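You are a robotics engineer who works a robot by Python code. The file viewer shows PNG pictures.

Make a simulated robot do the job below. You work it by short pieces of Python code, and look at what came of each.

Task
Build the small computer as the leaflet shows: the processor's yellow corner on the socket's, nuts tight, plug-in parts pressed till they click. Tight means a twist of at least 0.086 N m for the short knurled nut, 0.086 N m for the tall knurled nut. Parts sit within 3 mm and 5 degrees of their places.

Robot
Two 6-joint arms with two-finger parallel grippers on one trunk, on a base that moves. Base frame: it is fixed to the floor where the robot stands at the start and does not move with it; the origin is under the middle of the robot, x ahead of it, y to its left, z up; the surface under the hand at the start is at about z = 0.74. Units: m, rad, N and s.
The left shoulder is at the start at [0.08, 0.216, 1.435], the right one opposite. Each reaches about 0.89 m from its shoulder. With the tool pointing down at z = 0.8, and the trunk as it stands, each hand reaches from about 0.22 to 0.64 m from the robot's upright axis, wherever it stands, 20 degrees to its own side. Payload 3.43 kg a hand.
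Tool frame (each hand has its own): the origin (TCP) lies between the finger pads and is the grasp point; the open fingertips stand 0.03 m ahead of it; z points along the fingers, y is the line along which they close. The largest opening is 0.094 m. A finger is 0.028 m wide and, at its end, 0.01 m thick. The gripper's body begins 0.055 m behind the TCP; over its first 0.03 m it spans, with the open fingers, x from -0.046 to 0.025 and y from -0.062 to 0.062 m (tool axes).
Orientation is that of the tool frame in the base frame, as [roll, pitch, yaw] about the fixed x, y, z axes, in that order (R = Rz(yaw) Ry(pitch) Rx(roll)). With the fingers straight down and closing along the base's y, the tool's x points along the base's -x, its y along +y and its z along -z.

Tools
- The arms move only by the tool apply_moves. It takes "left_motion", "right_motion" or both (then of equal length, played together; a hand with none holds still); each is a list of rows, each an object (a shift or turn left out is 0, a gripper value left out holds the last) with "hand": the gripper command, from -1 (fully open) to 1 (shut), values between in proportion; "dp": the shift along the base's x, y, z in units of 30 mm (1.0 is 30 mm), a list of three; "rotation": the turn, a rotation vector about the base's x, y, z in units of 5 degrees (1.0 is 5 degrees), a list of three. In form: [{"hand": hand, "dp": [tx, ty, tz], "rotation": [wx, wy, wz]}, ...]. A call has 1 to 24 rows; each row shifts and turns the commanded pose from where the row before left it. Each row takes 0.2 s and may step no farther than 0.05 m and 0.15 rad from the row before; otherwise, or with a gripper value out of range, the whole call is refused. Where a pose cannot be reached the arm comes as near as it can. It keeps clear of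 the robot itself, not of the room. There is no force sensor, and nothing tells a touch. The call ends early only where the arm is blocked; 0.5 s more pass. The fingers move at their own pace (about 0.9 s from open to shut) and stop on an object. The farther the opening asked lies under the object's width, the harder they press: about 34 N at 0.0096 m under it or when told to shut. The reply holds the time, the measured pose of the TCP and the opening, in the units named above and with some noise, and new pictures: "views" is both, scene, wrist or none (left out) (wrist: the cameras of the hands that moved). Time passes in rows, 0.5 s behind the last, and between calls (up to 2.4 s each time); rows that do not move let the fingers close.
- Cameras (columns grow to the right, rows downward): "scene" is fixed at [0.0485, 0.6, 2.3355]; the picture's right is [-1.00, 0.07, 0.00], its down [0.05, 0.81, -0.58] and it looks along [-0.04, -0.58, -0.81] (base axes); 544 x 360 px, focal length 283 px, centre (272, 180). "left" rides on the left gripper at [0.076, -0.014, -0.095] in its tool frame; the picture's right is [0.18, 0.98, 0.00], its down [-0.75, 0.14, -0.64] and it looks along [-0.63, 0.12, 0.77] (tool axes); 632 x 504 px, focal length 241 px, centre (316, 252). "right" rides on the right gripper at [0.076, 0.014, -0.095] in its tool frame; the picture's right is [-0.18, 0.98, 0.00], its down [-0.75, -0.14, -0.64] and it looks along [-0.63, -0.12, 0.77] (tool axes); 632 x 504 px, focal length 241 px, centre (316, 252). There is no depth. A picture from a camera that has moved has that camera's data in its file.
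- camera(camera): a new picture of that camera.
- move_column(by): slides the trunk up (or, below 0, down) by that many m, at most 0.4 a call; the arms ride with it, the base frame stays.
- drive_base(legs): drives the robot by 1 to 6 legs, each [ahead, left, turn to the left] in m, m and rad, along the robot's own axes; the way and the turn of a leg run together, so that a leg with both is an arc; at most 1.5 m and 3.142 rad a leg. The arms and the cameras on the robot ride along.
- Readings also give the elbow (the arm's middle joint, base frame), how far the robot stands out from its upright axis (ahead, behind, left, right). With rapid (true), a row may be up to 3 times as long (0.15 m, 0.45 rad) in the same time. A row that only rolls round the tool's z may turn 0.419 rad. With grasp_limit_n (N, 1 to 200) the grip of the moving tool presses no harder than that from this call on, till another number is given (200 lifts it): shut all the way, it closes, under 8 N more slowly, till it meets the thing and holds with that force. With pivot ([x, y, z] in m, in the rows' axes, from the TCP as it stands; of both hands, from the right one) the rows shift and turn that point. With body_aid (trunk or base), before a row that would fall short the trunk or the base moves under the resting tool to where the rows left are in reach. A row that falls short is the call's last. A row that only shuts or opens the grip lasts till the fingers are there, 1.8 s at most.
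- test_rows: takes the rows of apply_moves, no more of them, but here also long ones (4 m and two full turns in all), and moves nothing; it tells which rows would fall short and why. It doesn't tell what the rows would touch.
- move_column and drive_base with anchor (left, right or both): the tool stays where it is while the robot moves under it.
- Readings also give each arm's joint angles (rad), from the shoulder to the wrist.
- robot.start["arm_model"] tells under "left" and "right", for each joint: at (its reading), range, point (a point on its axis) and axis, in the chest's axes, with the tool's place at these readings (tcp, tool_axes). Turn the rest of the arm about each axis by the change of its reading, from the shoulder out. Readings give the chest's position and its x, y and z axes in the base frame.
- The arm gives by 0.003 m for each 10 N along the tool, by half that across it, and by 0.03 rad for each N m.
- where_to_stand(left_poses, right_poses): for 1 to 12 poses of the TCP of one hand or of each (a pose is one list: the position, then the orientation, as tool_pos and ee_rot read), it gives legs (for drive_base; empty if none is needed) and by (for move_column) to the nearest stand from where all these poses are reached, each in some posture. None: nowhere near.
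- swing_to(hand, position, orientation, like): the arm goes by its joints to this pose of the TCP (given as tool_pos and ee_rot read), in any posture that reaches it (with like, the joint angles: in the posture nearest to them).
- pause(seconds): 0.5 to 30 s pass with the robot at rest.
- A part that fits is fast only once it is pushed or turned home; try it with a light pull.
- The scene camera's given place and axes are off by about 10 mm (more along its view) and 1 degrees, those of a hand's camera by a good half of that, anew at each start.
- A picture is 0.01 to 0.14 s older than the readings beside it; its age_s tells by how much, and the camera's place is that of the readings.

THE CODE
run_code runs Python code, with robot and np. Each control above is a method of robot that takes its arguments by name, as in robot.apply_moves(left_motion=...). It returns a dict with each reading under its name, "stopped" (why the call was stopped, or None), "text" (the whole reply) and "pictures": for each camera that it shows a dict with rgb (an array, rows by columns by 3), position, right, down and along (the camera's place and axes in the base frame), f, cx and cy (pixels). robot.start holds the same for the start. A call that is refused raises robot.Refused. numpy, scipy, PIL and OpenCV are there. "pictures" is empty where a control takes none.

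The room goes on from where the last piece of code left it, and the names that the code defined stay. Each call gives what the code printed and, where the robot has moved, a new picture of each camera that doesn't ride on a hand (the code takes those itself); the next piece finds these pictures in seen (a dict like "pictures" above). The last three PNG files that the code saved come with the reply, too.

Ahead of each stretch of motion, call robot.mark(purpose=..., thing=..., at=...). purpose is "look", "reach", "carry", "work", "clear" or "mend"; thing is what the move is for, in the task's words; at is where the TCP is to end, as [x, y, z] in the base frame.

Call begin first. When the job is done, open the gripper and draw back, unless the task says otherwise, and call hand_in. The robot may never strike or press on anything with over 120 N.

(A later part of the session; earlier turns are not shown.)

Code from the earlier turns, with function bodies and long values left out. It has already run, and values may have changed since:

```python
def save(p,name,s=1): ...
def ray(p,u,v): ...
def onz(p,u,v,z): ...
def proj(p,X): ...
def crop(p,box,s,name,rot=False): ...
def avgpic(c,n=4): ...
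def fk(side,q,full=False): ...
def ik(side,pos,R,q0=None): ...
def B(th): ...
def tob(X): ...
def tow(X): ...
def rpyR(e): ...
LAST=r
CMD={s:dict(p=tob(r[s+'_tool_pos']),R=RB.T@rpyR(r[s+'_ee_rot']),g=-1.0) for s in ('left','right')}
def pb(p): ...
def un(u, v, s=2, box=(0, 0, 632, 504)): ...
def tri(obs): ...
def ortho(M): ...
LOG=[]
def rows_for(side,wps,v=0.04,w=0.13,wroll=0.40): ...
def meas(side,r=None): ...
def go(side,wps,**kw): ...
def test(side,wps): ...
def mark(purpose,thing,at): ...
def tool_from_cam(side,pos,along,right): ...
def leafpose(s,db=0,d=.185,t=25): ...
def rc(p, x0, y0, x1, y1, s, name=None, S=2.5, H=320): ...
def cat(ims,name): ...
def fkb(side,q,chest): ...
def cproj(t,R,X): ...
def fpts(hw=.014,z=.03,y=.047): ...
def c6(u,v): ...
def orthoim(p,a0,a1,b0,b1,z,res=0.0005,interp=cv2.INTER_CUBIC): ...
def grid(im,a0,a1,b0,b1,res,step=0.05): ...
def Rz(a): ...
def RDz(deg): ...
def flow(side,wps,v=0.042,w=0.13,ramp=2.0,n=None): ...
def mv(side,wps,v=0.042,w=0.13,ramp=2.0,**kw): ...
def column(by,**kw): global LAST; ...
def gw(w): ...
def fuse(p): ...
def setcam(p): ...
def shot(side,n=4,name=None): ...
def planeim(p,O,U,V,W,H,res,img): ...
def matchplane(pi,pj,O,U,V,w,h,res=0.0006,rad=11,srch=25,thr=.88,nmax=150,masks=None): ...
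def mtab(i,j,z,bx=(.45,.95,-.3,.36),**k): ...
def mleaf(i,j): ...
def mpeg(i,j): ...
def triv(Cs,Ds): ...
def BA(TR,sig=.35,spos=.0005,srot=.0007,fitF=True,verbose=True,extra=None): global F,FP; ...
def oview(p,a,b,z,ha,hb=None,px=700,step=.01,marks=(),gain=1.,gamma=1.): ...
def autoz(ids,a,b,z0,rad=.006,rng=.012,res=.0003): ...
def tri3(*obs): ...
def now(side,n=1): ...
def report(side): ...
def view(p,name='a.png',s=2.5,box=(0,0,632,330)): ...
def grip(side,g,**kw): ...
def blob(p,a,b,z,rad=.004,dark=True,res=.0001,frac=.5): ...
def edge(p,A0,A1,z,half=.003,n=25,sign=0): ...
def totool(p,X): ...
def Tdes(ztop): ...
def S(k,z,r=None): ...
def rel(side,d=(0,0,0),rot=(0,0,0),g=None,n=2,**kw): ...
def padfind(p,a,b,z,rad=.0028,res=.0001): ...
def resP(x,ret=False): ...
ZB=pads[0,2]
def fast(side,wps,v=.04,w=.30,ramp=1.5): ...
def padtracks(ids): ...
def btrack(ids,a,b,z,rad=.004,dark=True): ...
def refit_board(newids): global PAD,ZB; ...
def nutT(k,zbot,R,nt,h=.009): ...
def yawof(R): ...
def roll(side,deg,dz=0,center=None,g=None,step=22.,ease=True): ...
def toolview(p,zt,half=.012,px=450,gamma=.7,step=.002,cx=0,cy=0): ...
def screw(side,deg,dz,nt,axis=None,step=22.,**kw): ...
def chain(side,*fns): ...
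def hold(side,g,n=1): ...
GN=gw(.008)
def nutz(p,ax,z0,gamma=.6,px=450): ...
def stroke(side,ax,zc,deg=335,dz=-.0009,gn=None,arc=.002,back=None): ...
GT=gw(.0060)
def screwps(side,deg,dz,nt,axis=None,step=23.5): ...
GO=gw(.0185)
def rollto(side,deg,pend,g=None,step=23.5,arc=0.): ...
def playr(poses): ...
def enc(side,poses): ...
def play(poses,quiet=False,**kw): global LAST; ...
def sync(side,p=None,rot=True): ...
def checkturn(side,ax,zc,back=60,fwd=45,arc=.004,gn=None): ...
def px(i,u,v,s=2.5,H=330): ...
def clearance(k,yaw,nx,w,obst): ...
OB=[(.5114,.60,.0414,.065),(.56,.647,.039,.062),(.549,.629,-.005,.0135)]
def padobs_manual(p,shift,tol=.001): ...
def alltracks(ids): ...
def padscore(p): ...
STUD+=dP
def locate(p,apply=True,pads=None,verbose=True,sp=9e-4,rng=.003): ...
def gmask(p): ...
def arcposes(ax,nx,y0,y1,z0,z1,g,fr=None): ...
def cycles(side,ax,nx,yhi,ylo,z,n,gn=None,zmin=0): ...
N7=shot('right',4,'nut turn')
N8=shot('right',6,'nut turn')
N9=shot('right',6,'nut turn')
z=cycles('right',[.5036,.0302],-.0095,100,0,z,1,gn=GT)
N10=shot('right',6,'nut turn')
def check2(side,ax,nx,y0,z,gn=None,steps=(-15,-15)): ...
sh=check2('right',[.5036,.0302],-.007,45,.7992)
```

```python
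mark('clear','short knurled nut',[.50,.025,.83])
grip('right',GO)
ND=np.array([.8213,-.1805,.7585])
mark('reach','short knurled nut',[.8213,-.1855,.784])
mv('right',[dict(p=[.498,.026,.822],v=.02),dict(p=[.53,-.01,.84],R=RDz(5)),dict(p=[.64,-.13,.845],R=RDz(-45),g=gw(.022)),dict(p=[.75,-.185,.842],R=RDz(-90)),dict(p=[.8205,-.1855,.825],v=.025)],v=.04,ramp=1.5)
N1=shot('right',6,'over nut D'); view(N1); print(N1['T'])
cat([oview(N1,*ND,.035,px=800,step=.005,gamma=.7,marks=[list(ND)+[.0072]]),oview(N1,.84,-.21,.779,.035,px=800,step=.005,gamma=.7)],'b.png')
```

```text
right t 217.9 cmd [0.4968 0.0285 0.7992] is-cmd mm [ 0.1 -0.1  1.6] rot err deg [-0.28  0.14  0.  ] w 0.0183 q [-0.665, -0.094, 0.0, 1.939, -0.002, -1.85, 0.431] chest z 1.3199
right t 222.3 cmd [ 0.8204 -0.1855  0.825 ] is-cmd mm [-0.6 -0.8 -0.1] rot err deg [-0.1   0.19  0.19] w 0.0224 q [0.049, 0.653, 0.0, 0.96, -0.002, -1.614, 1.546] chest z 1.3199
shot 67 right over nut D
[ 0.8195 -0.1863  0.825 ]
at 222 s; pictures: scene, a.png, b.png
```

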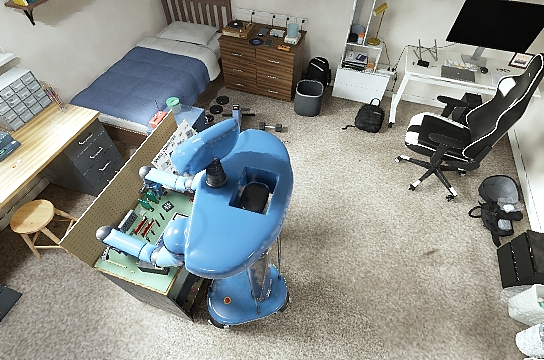

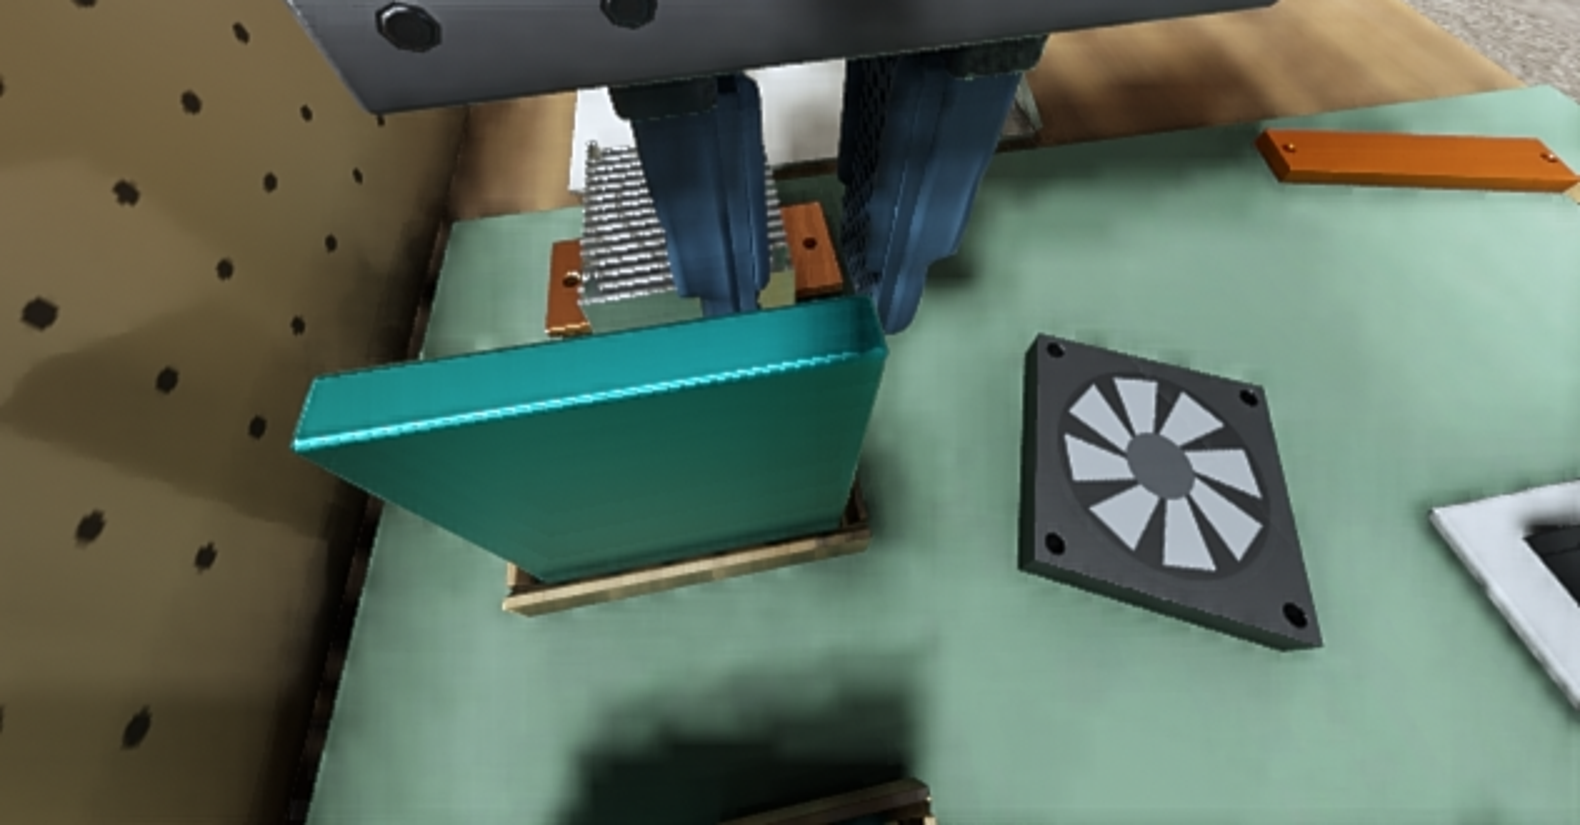

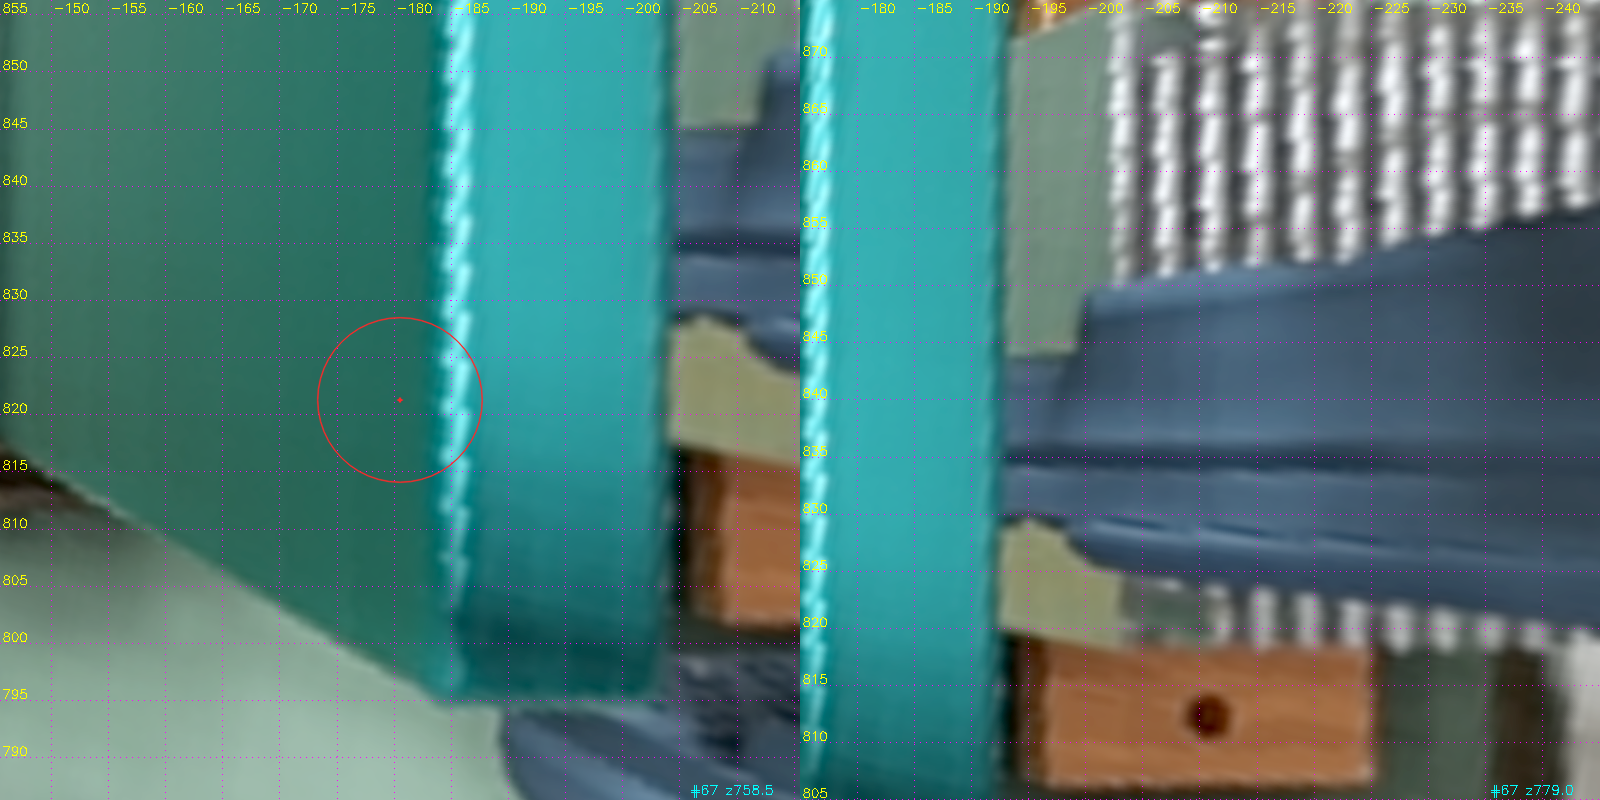

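```python
cat([oview(LOG[i],*ND,.012,px=450,step=.002,gamma=.9,marks=[list(ND)+[.0072]]) for i in (8,6,1,10)],'a.png')
cat([oview(LOG[i],.83,-.215,.779,.03,px=600,step=.005,gamma=.9) for i in (8,6,54)],'b.png')
print(tri3((67,812.2,-210.7,779),(8,805,-227,759)))
```

```text
(array([ 0.8083, -0.2276,  0.7555]), [array([0.2, 0.4]), array([ 0.3, -0.2])])
at 222 s; pictures: a.png, b.png
```

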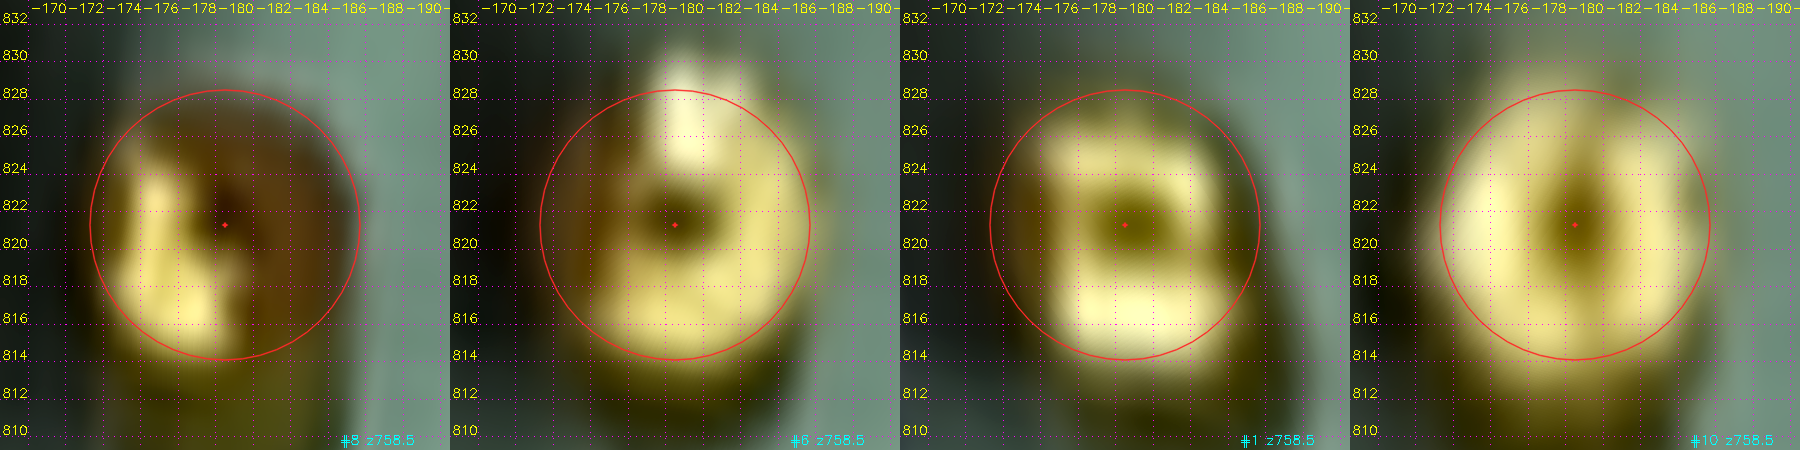

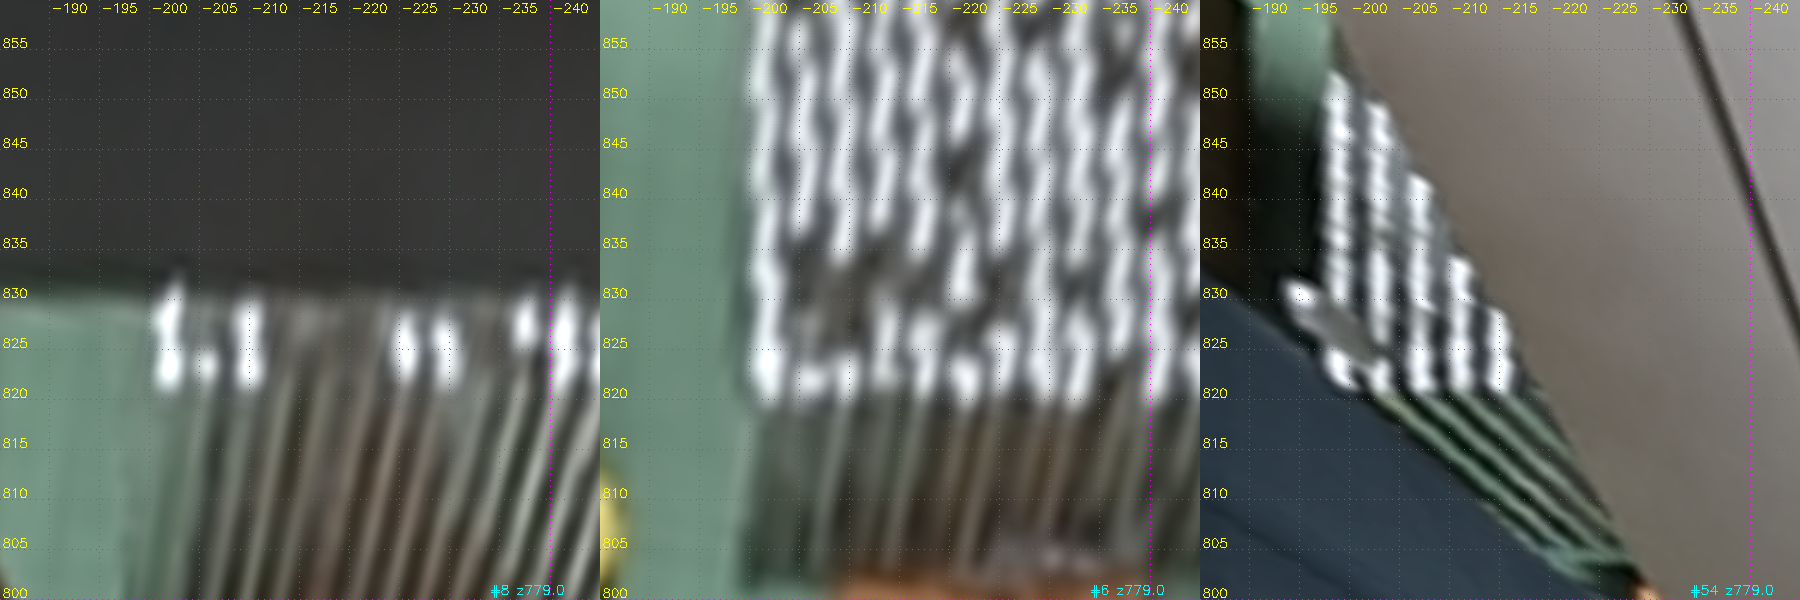

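```python
sync('right',N1)
go('right',[dict(p=[.8213,-.1835,.814],R=RDz(-90),n=2)])
T_,R_=now('right'); print(T_)
e=np.array([.8213,-.1835])-T_[:2]
mv('right',[dict(p=CMD['right']['p']+[e[0]*.6,e[1]*.6,-.004]),dict(p=CMD['right']['p']+[e[0]*.6,e[1]*.6,.7842-T_[2]])],v=.012,ramp=1)
grip('right',GN)
N2=shot('right',4,'nut D gripped'); print(N2['T']); view(N2)
```

```text
right t 223.2 cmd [ 0.8213 -0.1836  0.8139] is-cmd mm [0.3 0.7 1. ] rot err deg [-0.11  0.19  0.13] w 0.0224 q [0.044, 0.663, 0.0, 0.908, -0.002, -1.573, 1.553] chest z 1.3199
[ 0.8217 -0.1829  0.8148]
right t 224.2 cmd [ 0.8212 -0.184   0.7833] is-cmd mm [0.8 0.9 1.6] rot err deg [-0.12  0.16  0.16] w 0.0224 q [0.044, 0.688, 0.0, 0.768, -0.002, -1.457, 1.552] chest z 1.3199
right t 225.5 cmd [ 0.8212 -0.184   0.7833] is-cmd mm [-0.7  0.5  1.1] rot err deg [ 0.11 -0.28  0.18] w 0.0131 q [0.045, 0.675, 0.0, 0.787, 0.002, -1.457, 1.55] chest z 1.3199
shot 68 right nut D gripped
[ 0.8201 -0.1835  0.784 ]
at 226 s; pictures: scene, a.png
```

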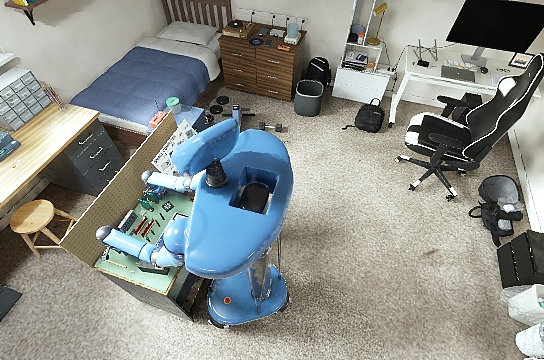

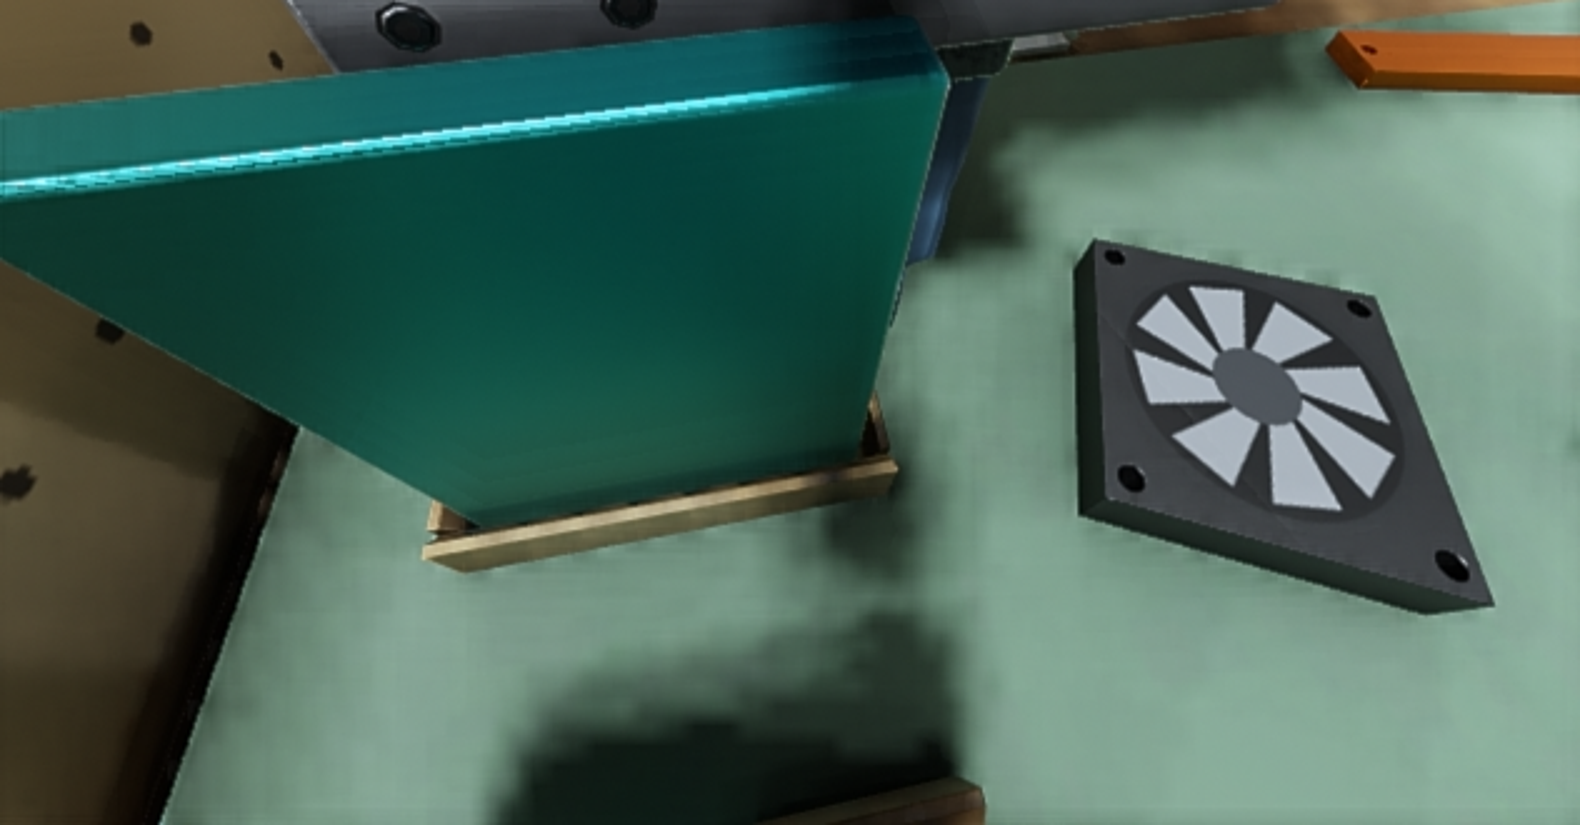

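```python
print([(y,round(clearance(2,y,.0028,.0135,OB),1)) for y in range(-95,5,5)])
zt=N2['T'][2]-.7585; nut_t=np.array([.0028,0,zt])
R_=RDz(-12); T=nutT(2,.776,R_,nut_t,.0098)
mark('carry','short knurled nut',T-[0,0,.008])
mv('right',[dict(p=[.821,-.1842,.822],v=.018),dict(p=[.77,-.18,.835]),dict(p=[.66,-.12,.835],R=RDz(-50)),dict(p=T+[-.003,-.015,.02],R=R_),dict(p=T,v=.012)],v=.04,ramp=1.5)
N3=shot('right',6,'nut over BR'); locate(N3); view(N3)
cat([toolview(N3,zt,px=600,gamma=.6,cx=.003),oview(N3,*STUD[2],.02,px=600,step=.002,gamma=.6,marks=[list(STUD[2]),list(STUD[2][:2])+[ZB,.002]])],'b.png')
print(N3['T'],zt)
```

```text
[(-95, np.float64(0.0)), (-90, np.float64(0.0)), (-85, np.float64(0.5)), (-80, np.float64(1.4)), (-75, np.float64(2.1)), (-70, np.float64(2.7)), (-65, np.float64(3.5)), (-60, np.float64(4.5)), (-55, np.float64(5.5)), (-50, np.float64(6.6)), (-45, np.float64(7.7)), (-40, np.float64(6.6)), (-35, np.float64(5.5)), (-30, np.float64(4.5)), (-25, np.float64(3.5)), (-20, np.float64(2.7)), (-15, np.float64(2.2)), (-10, np.float64(1.4)), (-5, np.float64(0.5)), (0, np.float64(0.0))]
right t 229.4 cmd [0.6607 0.0276 0.8115] is-cmd mm [ 1.3 -0.2  0.5] rot err deg [-0.15  0.13  0.01] w 0.0131 q [-0.429, 0.29, 0.0, 1.503, -0.002, -1.796, 0.667] chest z 1.3199
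shot 69 right nut over BR
locate 69 8 pads; med px 0.16 shift mm [-0.45  0.38  0.26] deg [0.   0.   0.03]
[0.661  0.0281 0.8118] 0.025546069237345814
at 229 s; pictures: scene, a.png, b.png
```

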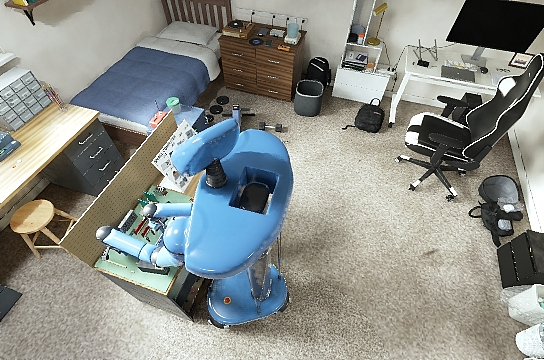

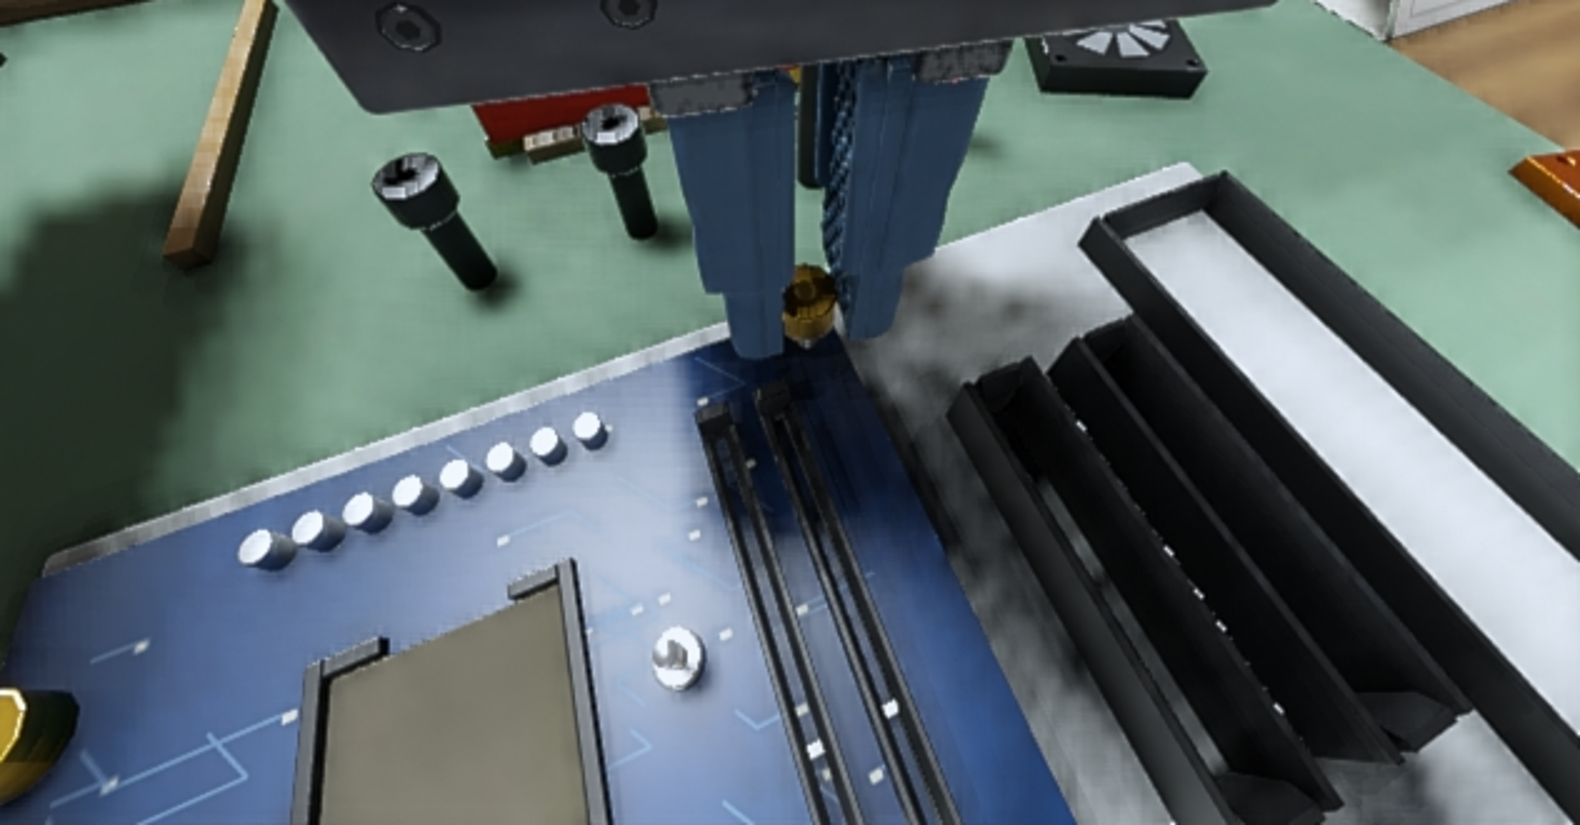

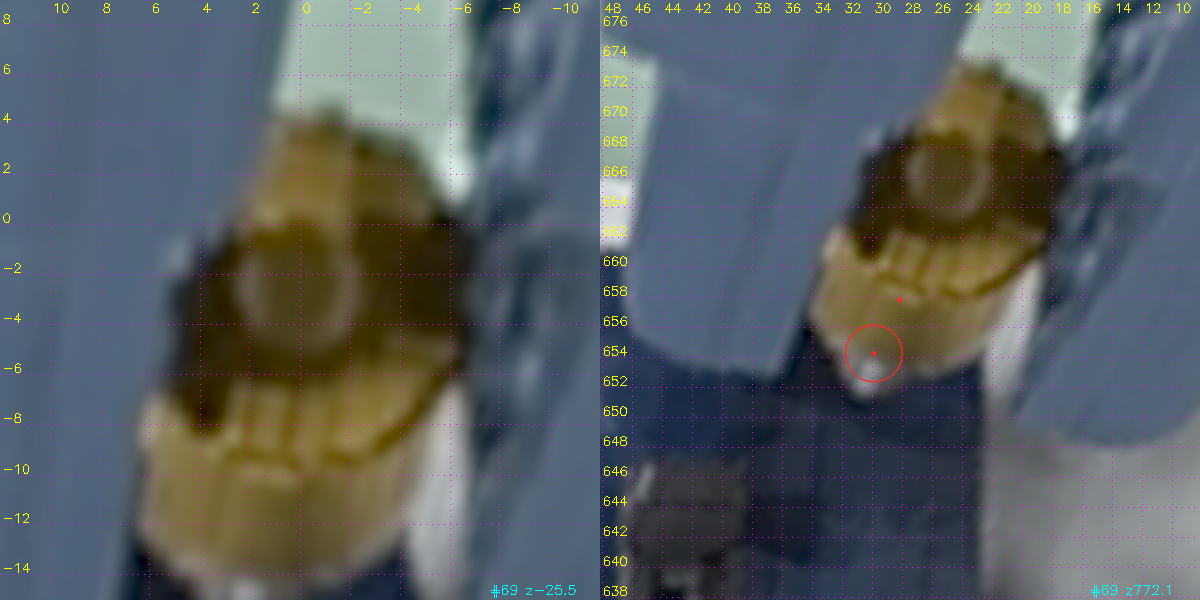

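```python
nut_t=np.array([.0024,0,zt])
rel('right',(-1.0,-.3,-3.2),n=1)
T_,R_=now('right'); off=(T_+R_@nut_t-STUD[2])*1e3; print('off',off)
rel('right',(0,0,-(off[2]-5.2)-1.2),n=2)
N4=shot('right',4,'nut on BR'); locate(N4)
nw=N4['T']+N4['Rt']@nut_t; print('nut top',nw,'off',(nw-STUD[2])*1e3)
cat([toolview(N4,zt,px=500,gamma=.6,cx=.003),nutz(N4,STUD[2],.7773,px=500)],'a.png')
```

```text
right t 230.1 cmd [0.6598 0.0273 0.8082] is-cmd mm [-0.1 -0.   1.1] rot err deg [-0.2   0.13 -0.02] w 0.0131 q [-0.431, 0.284, 0.0, 1.504, -0.002, -1.791, 0.668] chest z 1.3199
off [-0.5429 -0.5625 11.6208]
right t 230.9 cmd [0.6598 0.0273 0.8007] is-cmd mm [ 0.3 -0.1  3. ] rot err deg [-0.21  0.15 -0.05] w 0.0131 q [-0.429, 0.286, 0.0, 1.48, -0.002, -1.77, 0.667] chest z 1.3205
shot 70 right nut on BR
locate 70 8 pads; med px 0.20 shift mm [-0.02  0.67 -0.26] deg [0.   0.   0.02]
nut top [0.6576 0.0281 0.7777] off [-0.2248 -0.0645  5.5662]
at 231 s; pictures: scene, a.png
```

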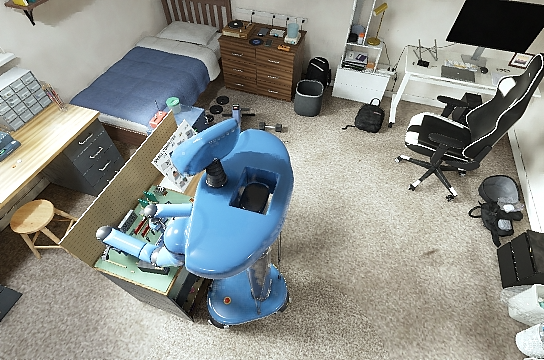

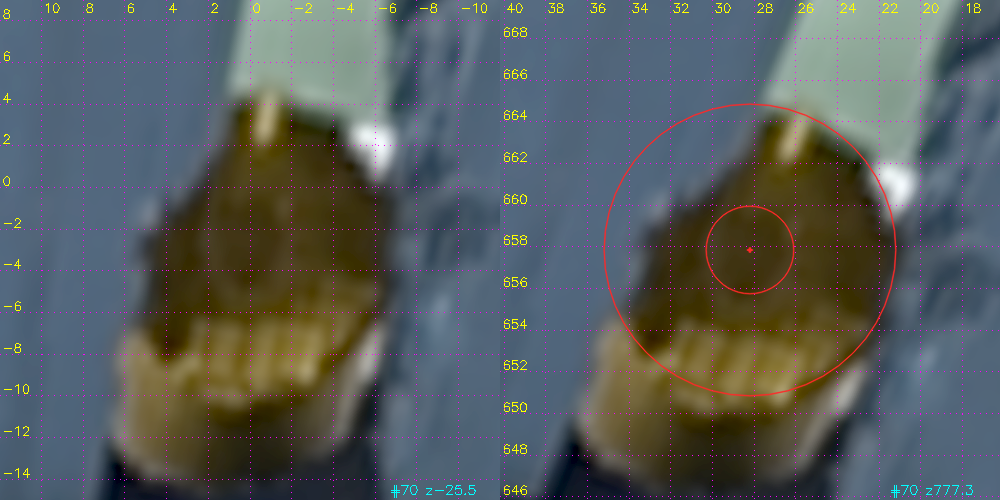

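```python
AXR=[.6574,.0278]
mark('work','short knurled nut',[.658,.02,.80])
play({'right':arcposes(AXR,.0024,-12,-78,.8007,.8006,GN)},rapid=True)
z=cycles('right',AXR,.009,7,-98,.8017,2)
N6=shot('right',4,'nut turn'); locate(N6); print(N6['T'])
view(N6); cat([nutz(N6,STUD[2],.777),toolview(N6,N6['T'][2]-.777,cx=.009)],'b.png')
```

```text
right t 232.1 cmd [0.6579 0.0256 0.8007] is-cmd mm [ 0.3 -0.4  2.9] rot err deg [ 0.22 -0.13  0.03] w 0.0131 q [-0.426, 0.274, 0.0, 1.497, 0.002, -1.768, 1.817] chest z 1.3205
right t 238.8 cmd [0.656  0.019  0.8013] is-cmd mm [1.6 1.2 0.8] rot err deg [ 0.04 -0.4  -0.19] w 0.0131 q [-0.421, 0.258, 0.0, 1.518, -0.002, -1.768, 2.162] chest z 1.3205
shot 71 right nut turn
locate 71 17 pads; med px 0.09 shift mm [-0.46  0.52  0.11] deg [-0.   -0.01 -0.03]
[0.6569 0.0206 0.802 ]
at 239 s; pictures: scene, a.png, b.png
```

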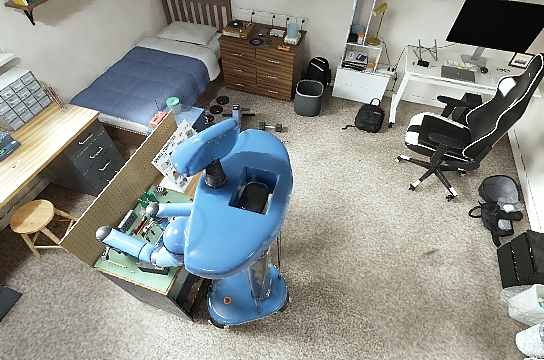

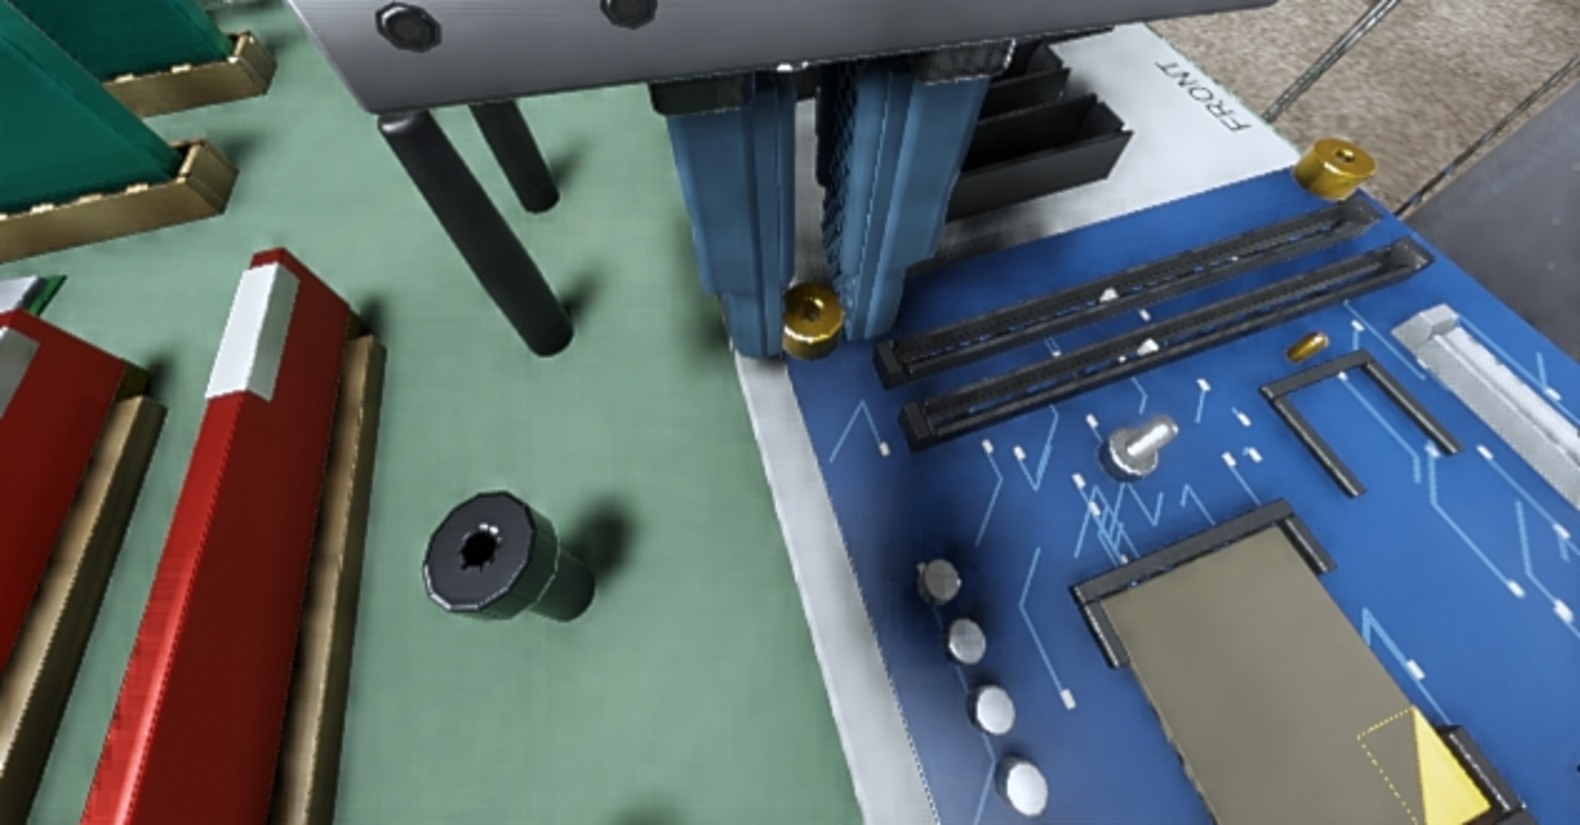

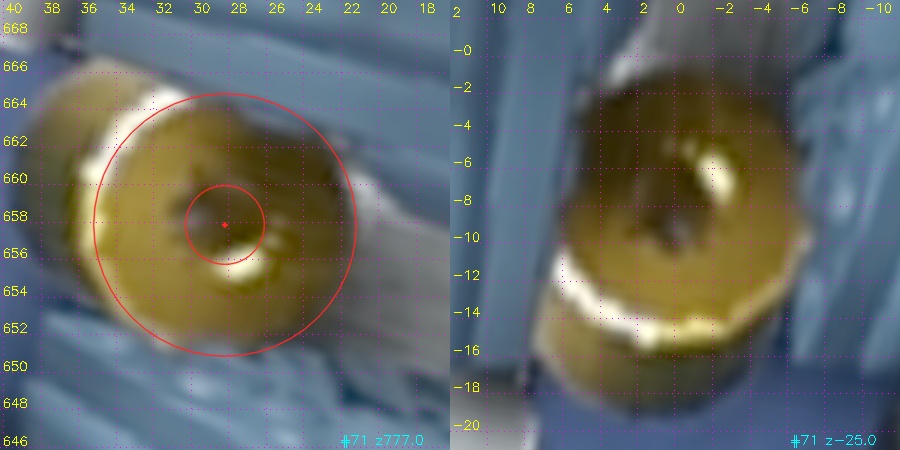

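```python
AXR=[.6570,.0273]
z=cycles('right',AXR,.009,7,-98,z,6)
N7=shot('right',4,'nut turn'); locate(N7); print(N7['T'],z)
im1=nutz(N7,STUD[2],.7758)
if LAST['right_gripper_width']>.0125 and np.linalg.norm(now('right')[0]-CMD['right']['p'])<.003:
    z=cycles('right',AXR,.009,7,-98,z,5)
    N8=shot('right',4,'nut turn'); locate(N8); print(N8['T'],z)
cat([nutz(N6,STUD[2],.777),im1,nutz(N8,STUD[2],.7748)],'b.png')
```

```text
right t 245.4 cmd [0.6557 0.0182 0.801 ] is-cmd mm [2.5 1.2 1.7] rot err deg [ 0.35 -0.43 -0.36] w 0.0137 q [-0.415, 0.255, 0.0, 1.522, 0.002, -1.766, 2.161] chest z 1.3205
right t 252.0 cmd [0.6557 0.0182 0.8004] is-cmd mm [1.7 1.2 0.2] rot err deg [-0.09 -0.19 -0.33] w 0.0137 q [-0.419, 0.26, 0.0, 1.511, -0.003, -1.768, 2.162] chest z 1.3205
right t 258.6 cmd [0.6557 0.0182 0.8001] is-cmd mm [1.3 1.  0.1] rot err deg [-0.11 -0.34 -0.32] w 0.0132 q [-0.419, 0.26, 0.0, 1.511, -0.005, -1.766, 2.162] chest z 1.3196
shot 72 right nut turn
locate 72 16 pads; med px 0.11 shift mm [-0.22  0.49  1.08] deg [0.02 0.01 0.06]
[0.6567 0.0195 0.801 ] 0.8000666666666666
right t 265.7 cmd [0.6557 0.0182 0.7998] is-cmd mm [0.9 0.8 0.5] rot err deg [ 0.48 -0.38 -0.26] w 0.0139 q [-0.414, 0.257, 0.0, 1.515, 0.005, -1.763, 2.159] chest z 1.3202
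right t 272.7 cmd [0.6557 0.0182 0.7992] is-cmd mm [0.6 0.9 1.8] rot err deg [ 0.02 -0.5  -0.19] w 0.0139 q [-0.419, 0.257, 0.0, 1.517, -0.003, -1.765, 2.161] chest z 1.3202
right t 276.1 cmd [0.6557 0.0182 0.7992] is-cmd mm [0.8 1.4 1.2] rot err deg [ 0.05 -0.31 -0.21] w 0.0139 q [-0.417, 0.26, 0.0, 1.511, -0.002, -1.765, 2.161] chest z 1.3201
shot 73 right nut turn
locate 73 16 pads; med px 0.11 shift mm [0.31 0.57 0.07] deg [ 0.01  0.01 -0.02]
[0.6568 0.0199 0.8005] 0.7990458333333332
at 276 s; pictures: scene, b.png
```

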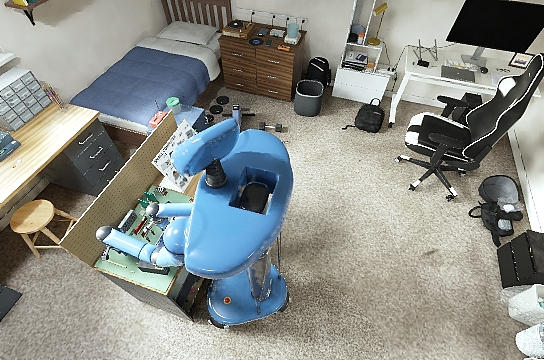

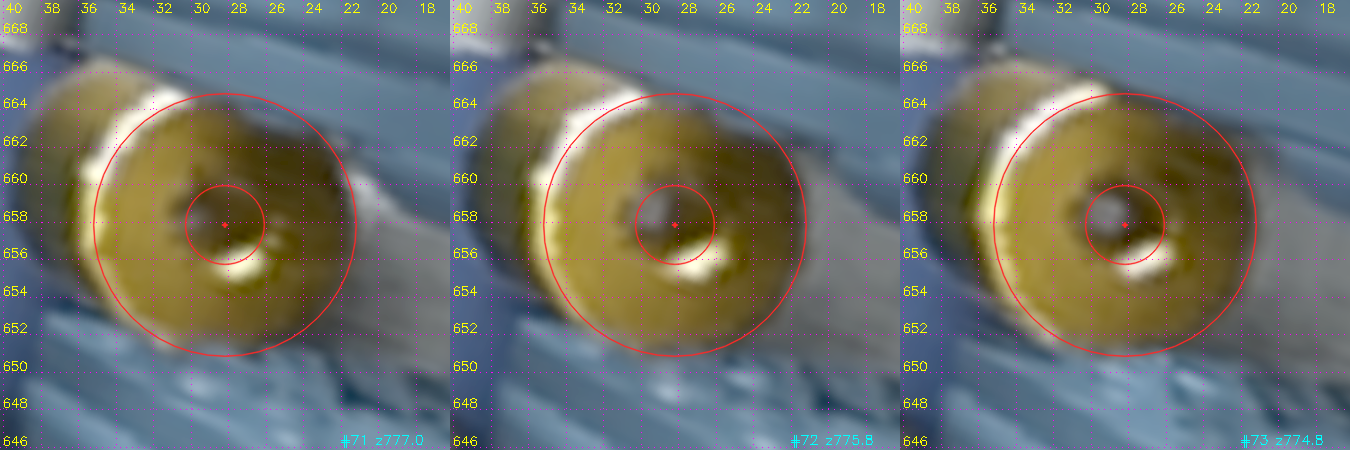

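```python
AXR=[.6573,.0275]
z=cycles('right',AXR,.007,2,-92,.7988,2,gn=GT)
N9=shot('right',4,'nut turn'); locate(N9); print(N9['T'],z)
cat([nutz(N8,STUD[2],.7743),nutz(N9,STUD[2],.7743),toolview(N9,N9['T'][2]-.7743,cx=.007)],'b.png')
```

```text
right t 283.1 cmd [0.6571 0.0204 0.7986] is-cmd mm [ 0.9 -0.1  2.1] rot err deg [ 0.2  -0.33 -0.17] w 0.0134 q [-0.419, 0.262, 0.0, 1.506, 0.0, -1.759, 2.056] chest z 1.3204
shot 74 right nut turn
locate 74 16 pads; med px 0.11 shift mm [-0.27  0.31 -0.1 ] deg [0.01 0.   0.05]
[0.6577 0.021  0.8001] 0.7984344444444444
at 283 s; pictures: scene, b.png
```

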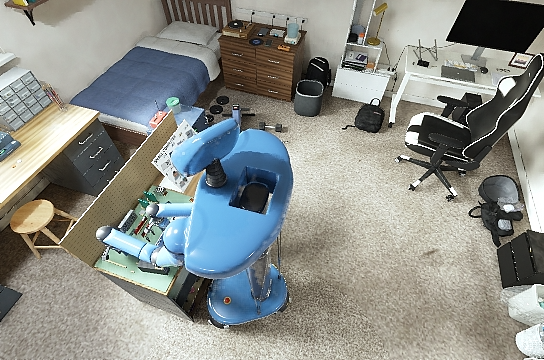

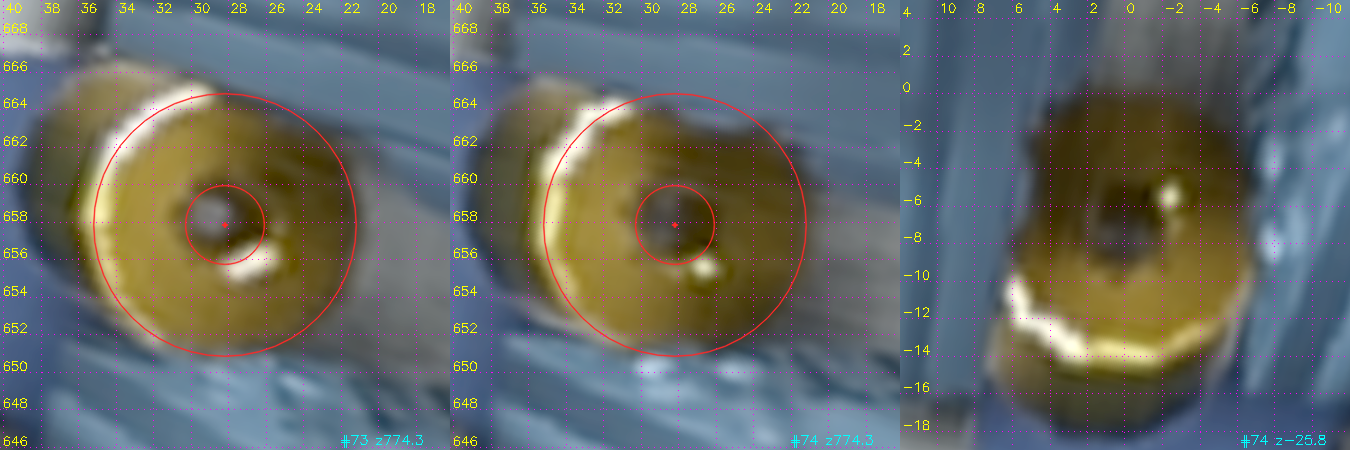

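```python
sh=check2('right',AXR,.007,-2,.7984,steps=(-45,-15,-15))
cat([nutz(p,STUD[2],.7743,px=450,gamma=.8) for p in sh],'b.png')
```

```text
right t 285.3 cmd [0.6644 0.0272 0.7983] is-cmd mm [-1.1 -0.8  1.3] rot err deg [0.05 0.1  0.2 ] w 0.0134 q [-0.424, 0.293, 0.0, 1.456, 0.002, -1.751, 0.485] chest z 1.3213
shot 75 right check
right t 286.4 cmd [0.6621 0.0224 0.7983] is-cmd mm [-0.6  0.5  1.8] rot err deg [0.21 0.06 0.17] w 0.0134 q [-0.417, 0.281, 0.0, 1.475, 0.003, -1.756, 1.264] chest z 1.3213
shot 76 right check
right t 287.2 cmd [0.6605 0.0214 0.7983] is-cmd mm [0.1 0.6 1.8] rot err deg [0.22 0.06 0.22] w 0.0143 q [-0.417, 0.278, 0.0, 1.482, 0.003, -1.758, 1.524] chest z 1.3212
shot 77 right check
right t 287.9 cmd [0.6589 0.0208 0.7983] is-cmd mm [0.5 0.3 2.1] rot err deg [ 0.29 -0.05 -0.16] w 0.0137 q [-0.417, 0.271, 0.0, 1.491, 0.003, -1.758, 1.792] chest z 1.3212
shot 78 right check
widths [0.0134, 0.0134, 0.0143, 0.0137]
at 288 s; pictures: scene, b.png
```

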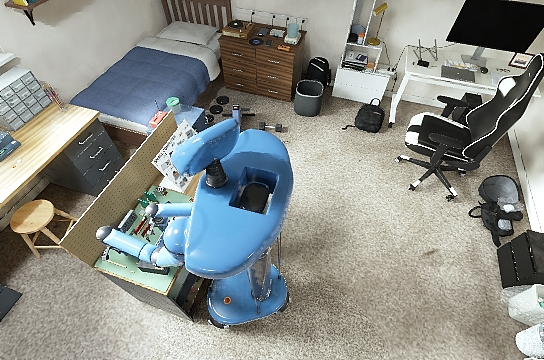

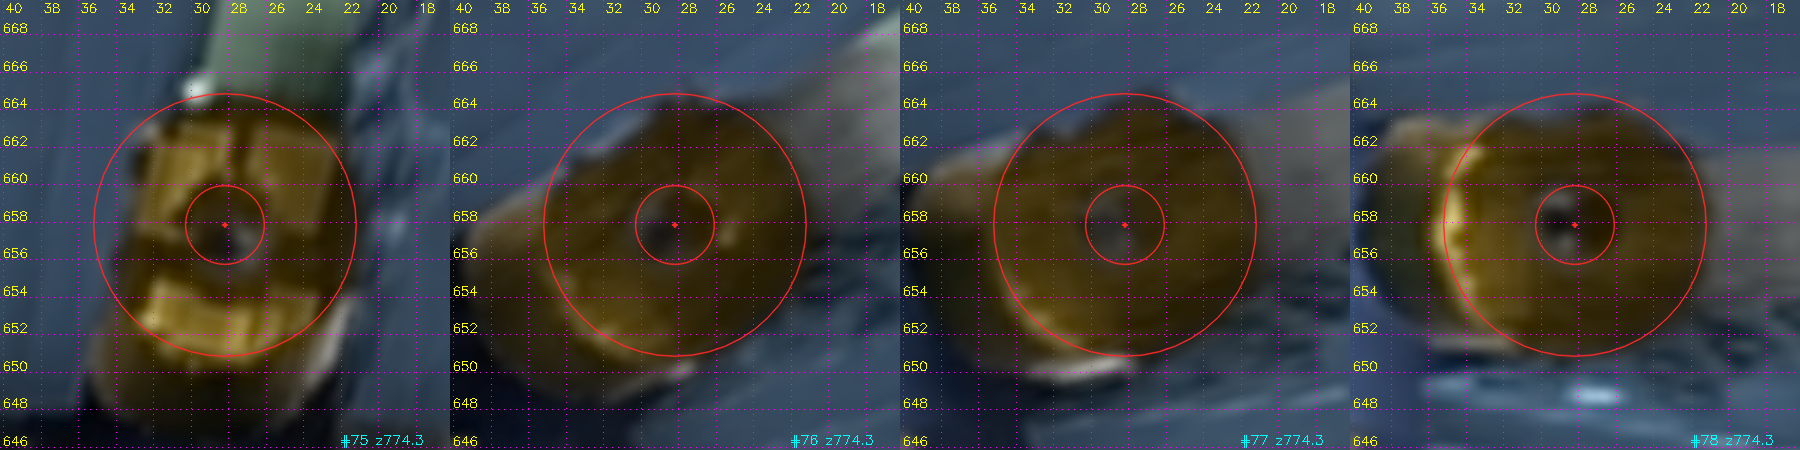

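```python
def oview2(p,a,b,z,ha,hb,px=800,step=.01,**k):
    return oview(p,a,b,z,ha,hb,px=px,step=step,**k)
cat([oview(LOG[i],.86,.10,.752,.06,.07,px=700,step=.01,gamma=.8) for i in (7,5)],'a.png')
cat([oview(LOG[i],.865,-.03,.753,.06,.07,px=600,step=.01,gamma=.8) for i in (0,5,9)],'b.png')
crop(LOG[5],(0,100,330,330),4.5,'c.png',True)
```

```text
at 288 s; pictures: a.png, b.png, c.png
```

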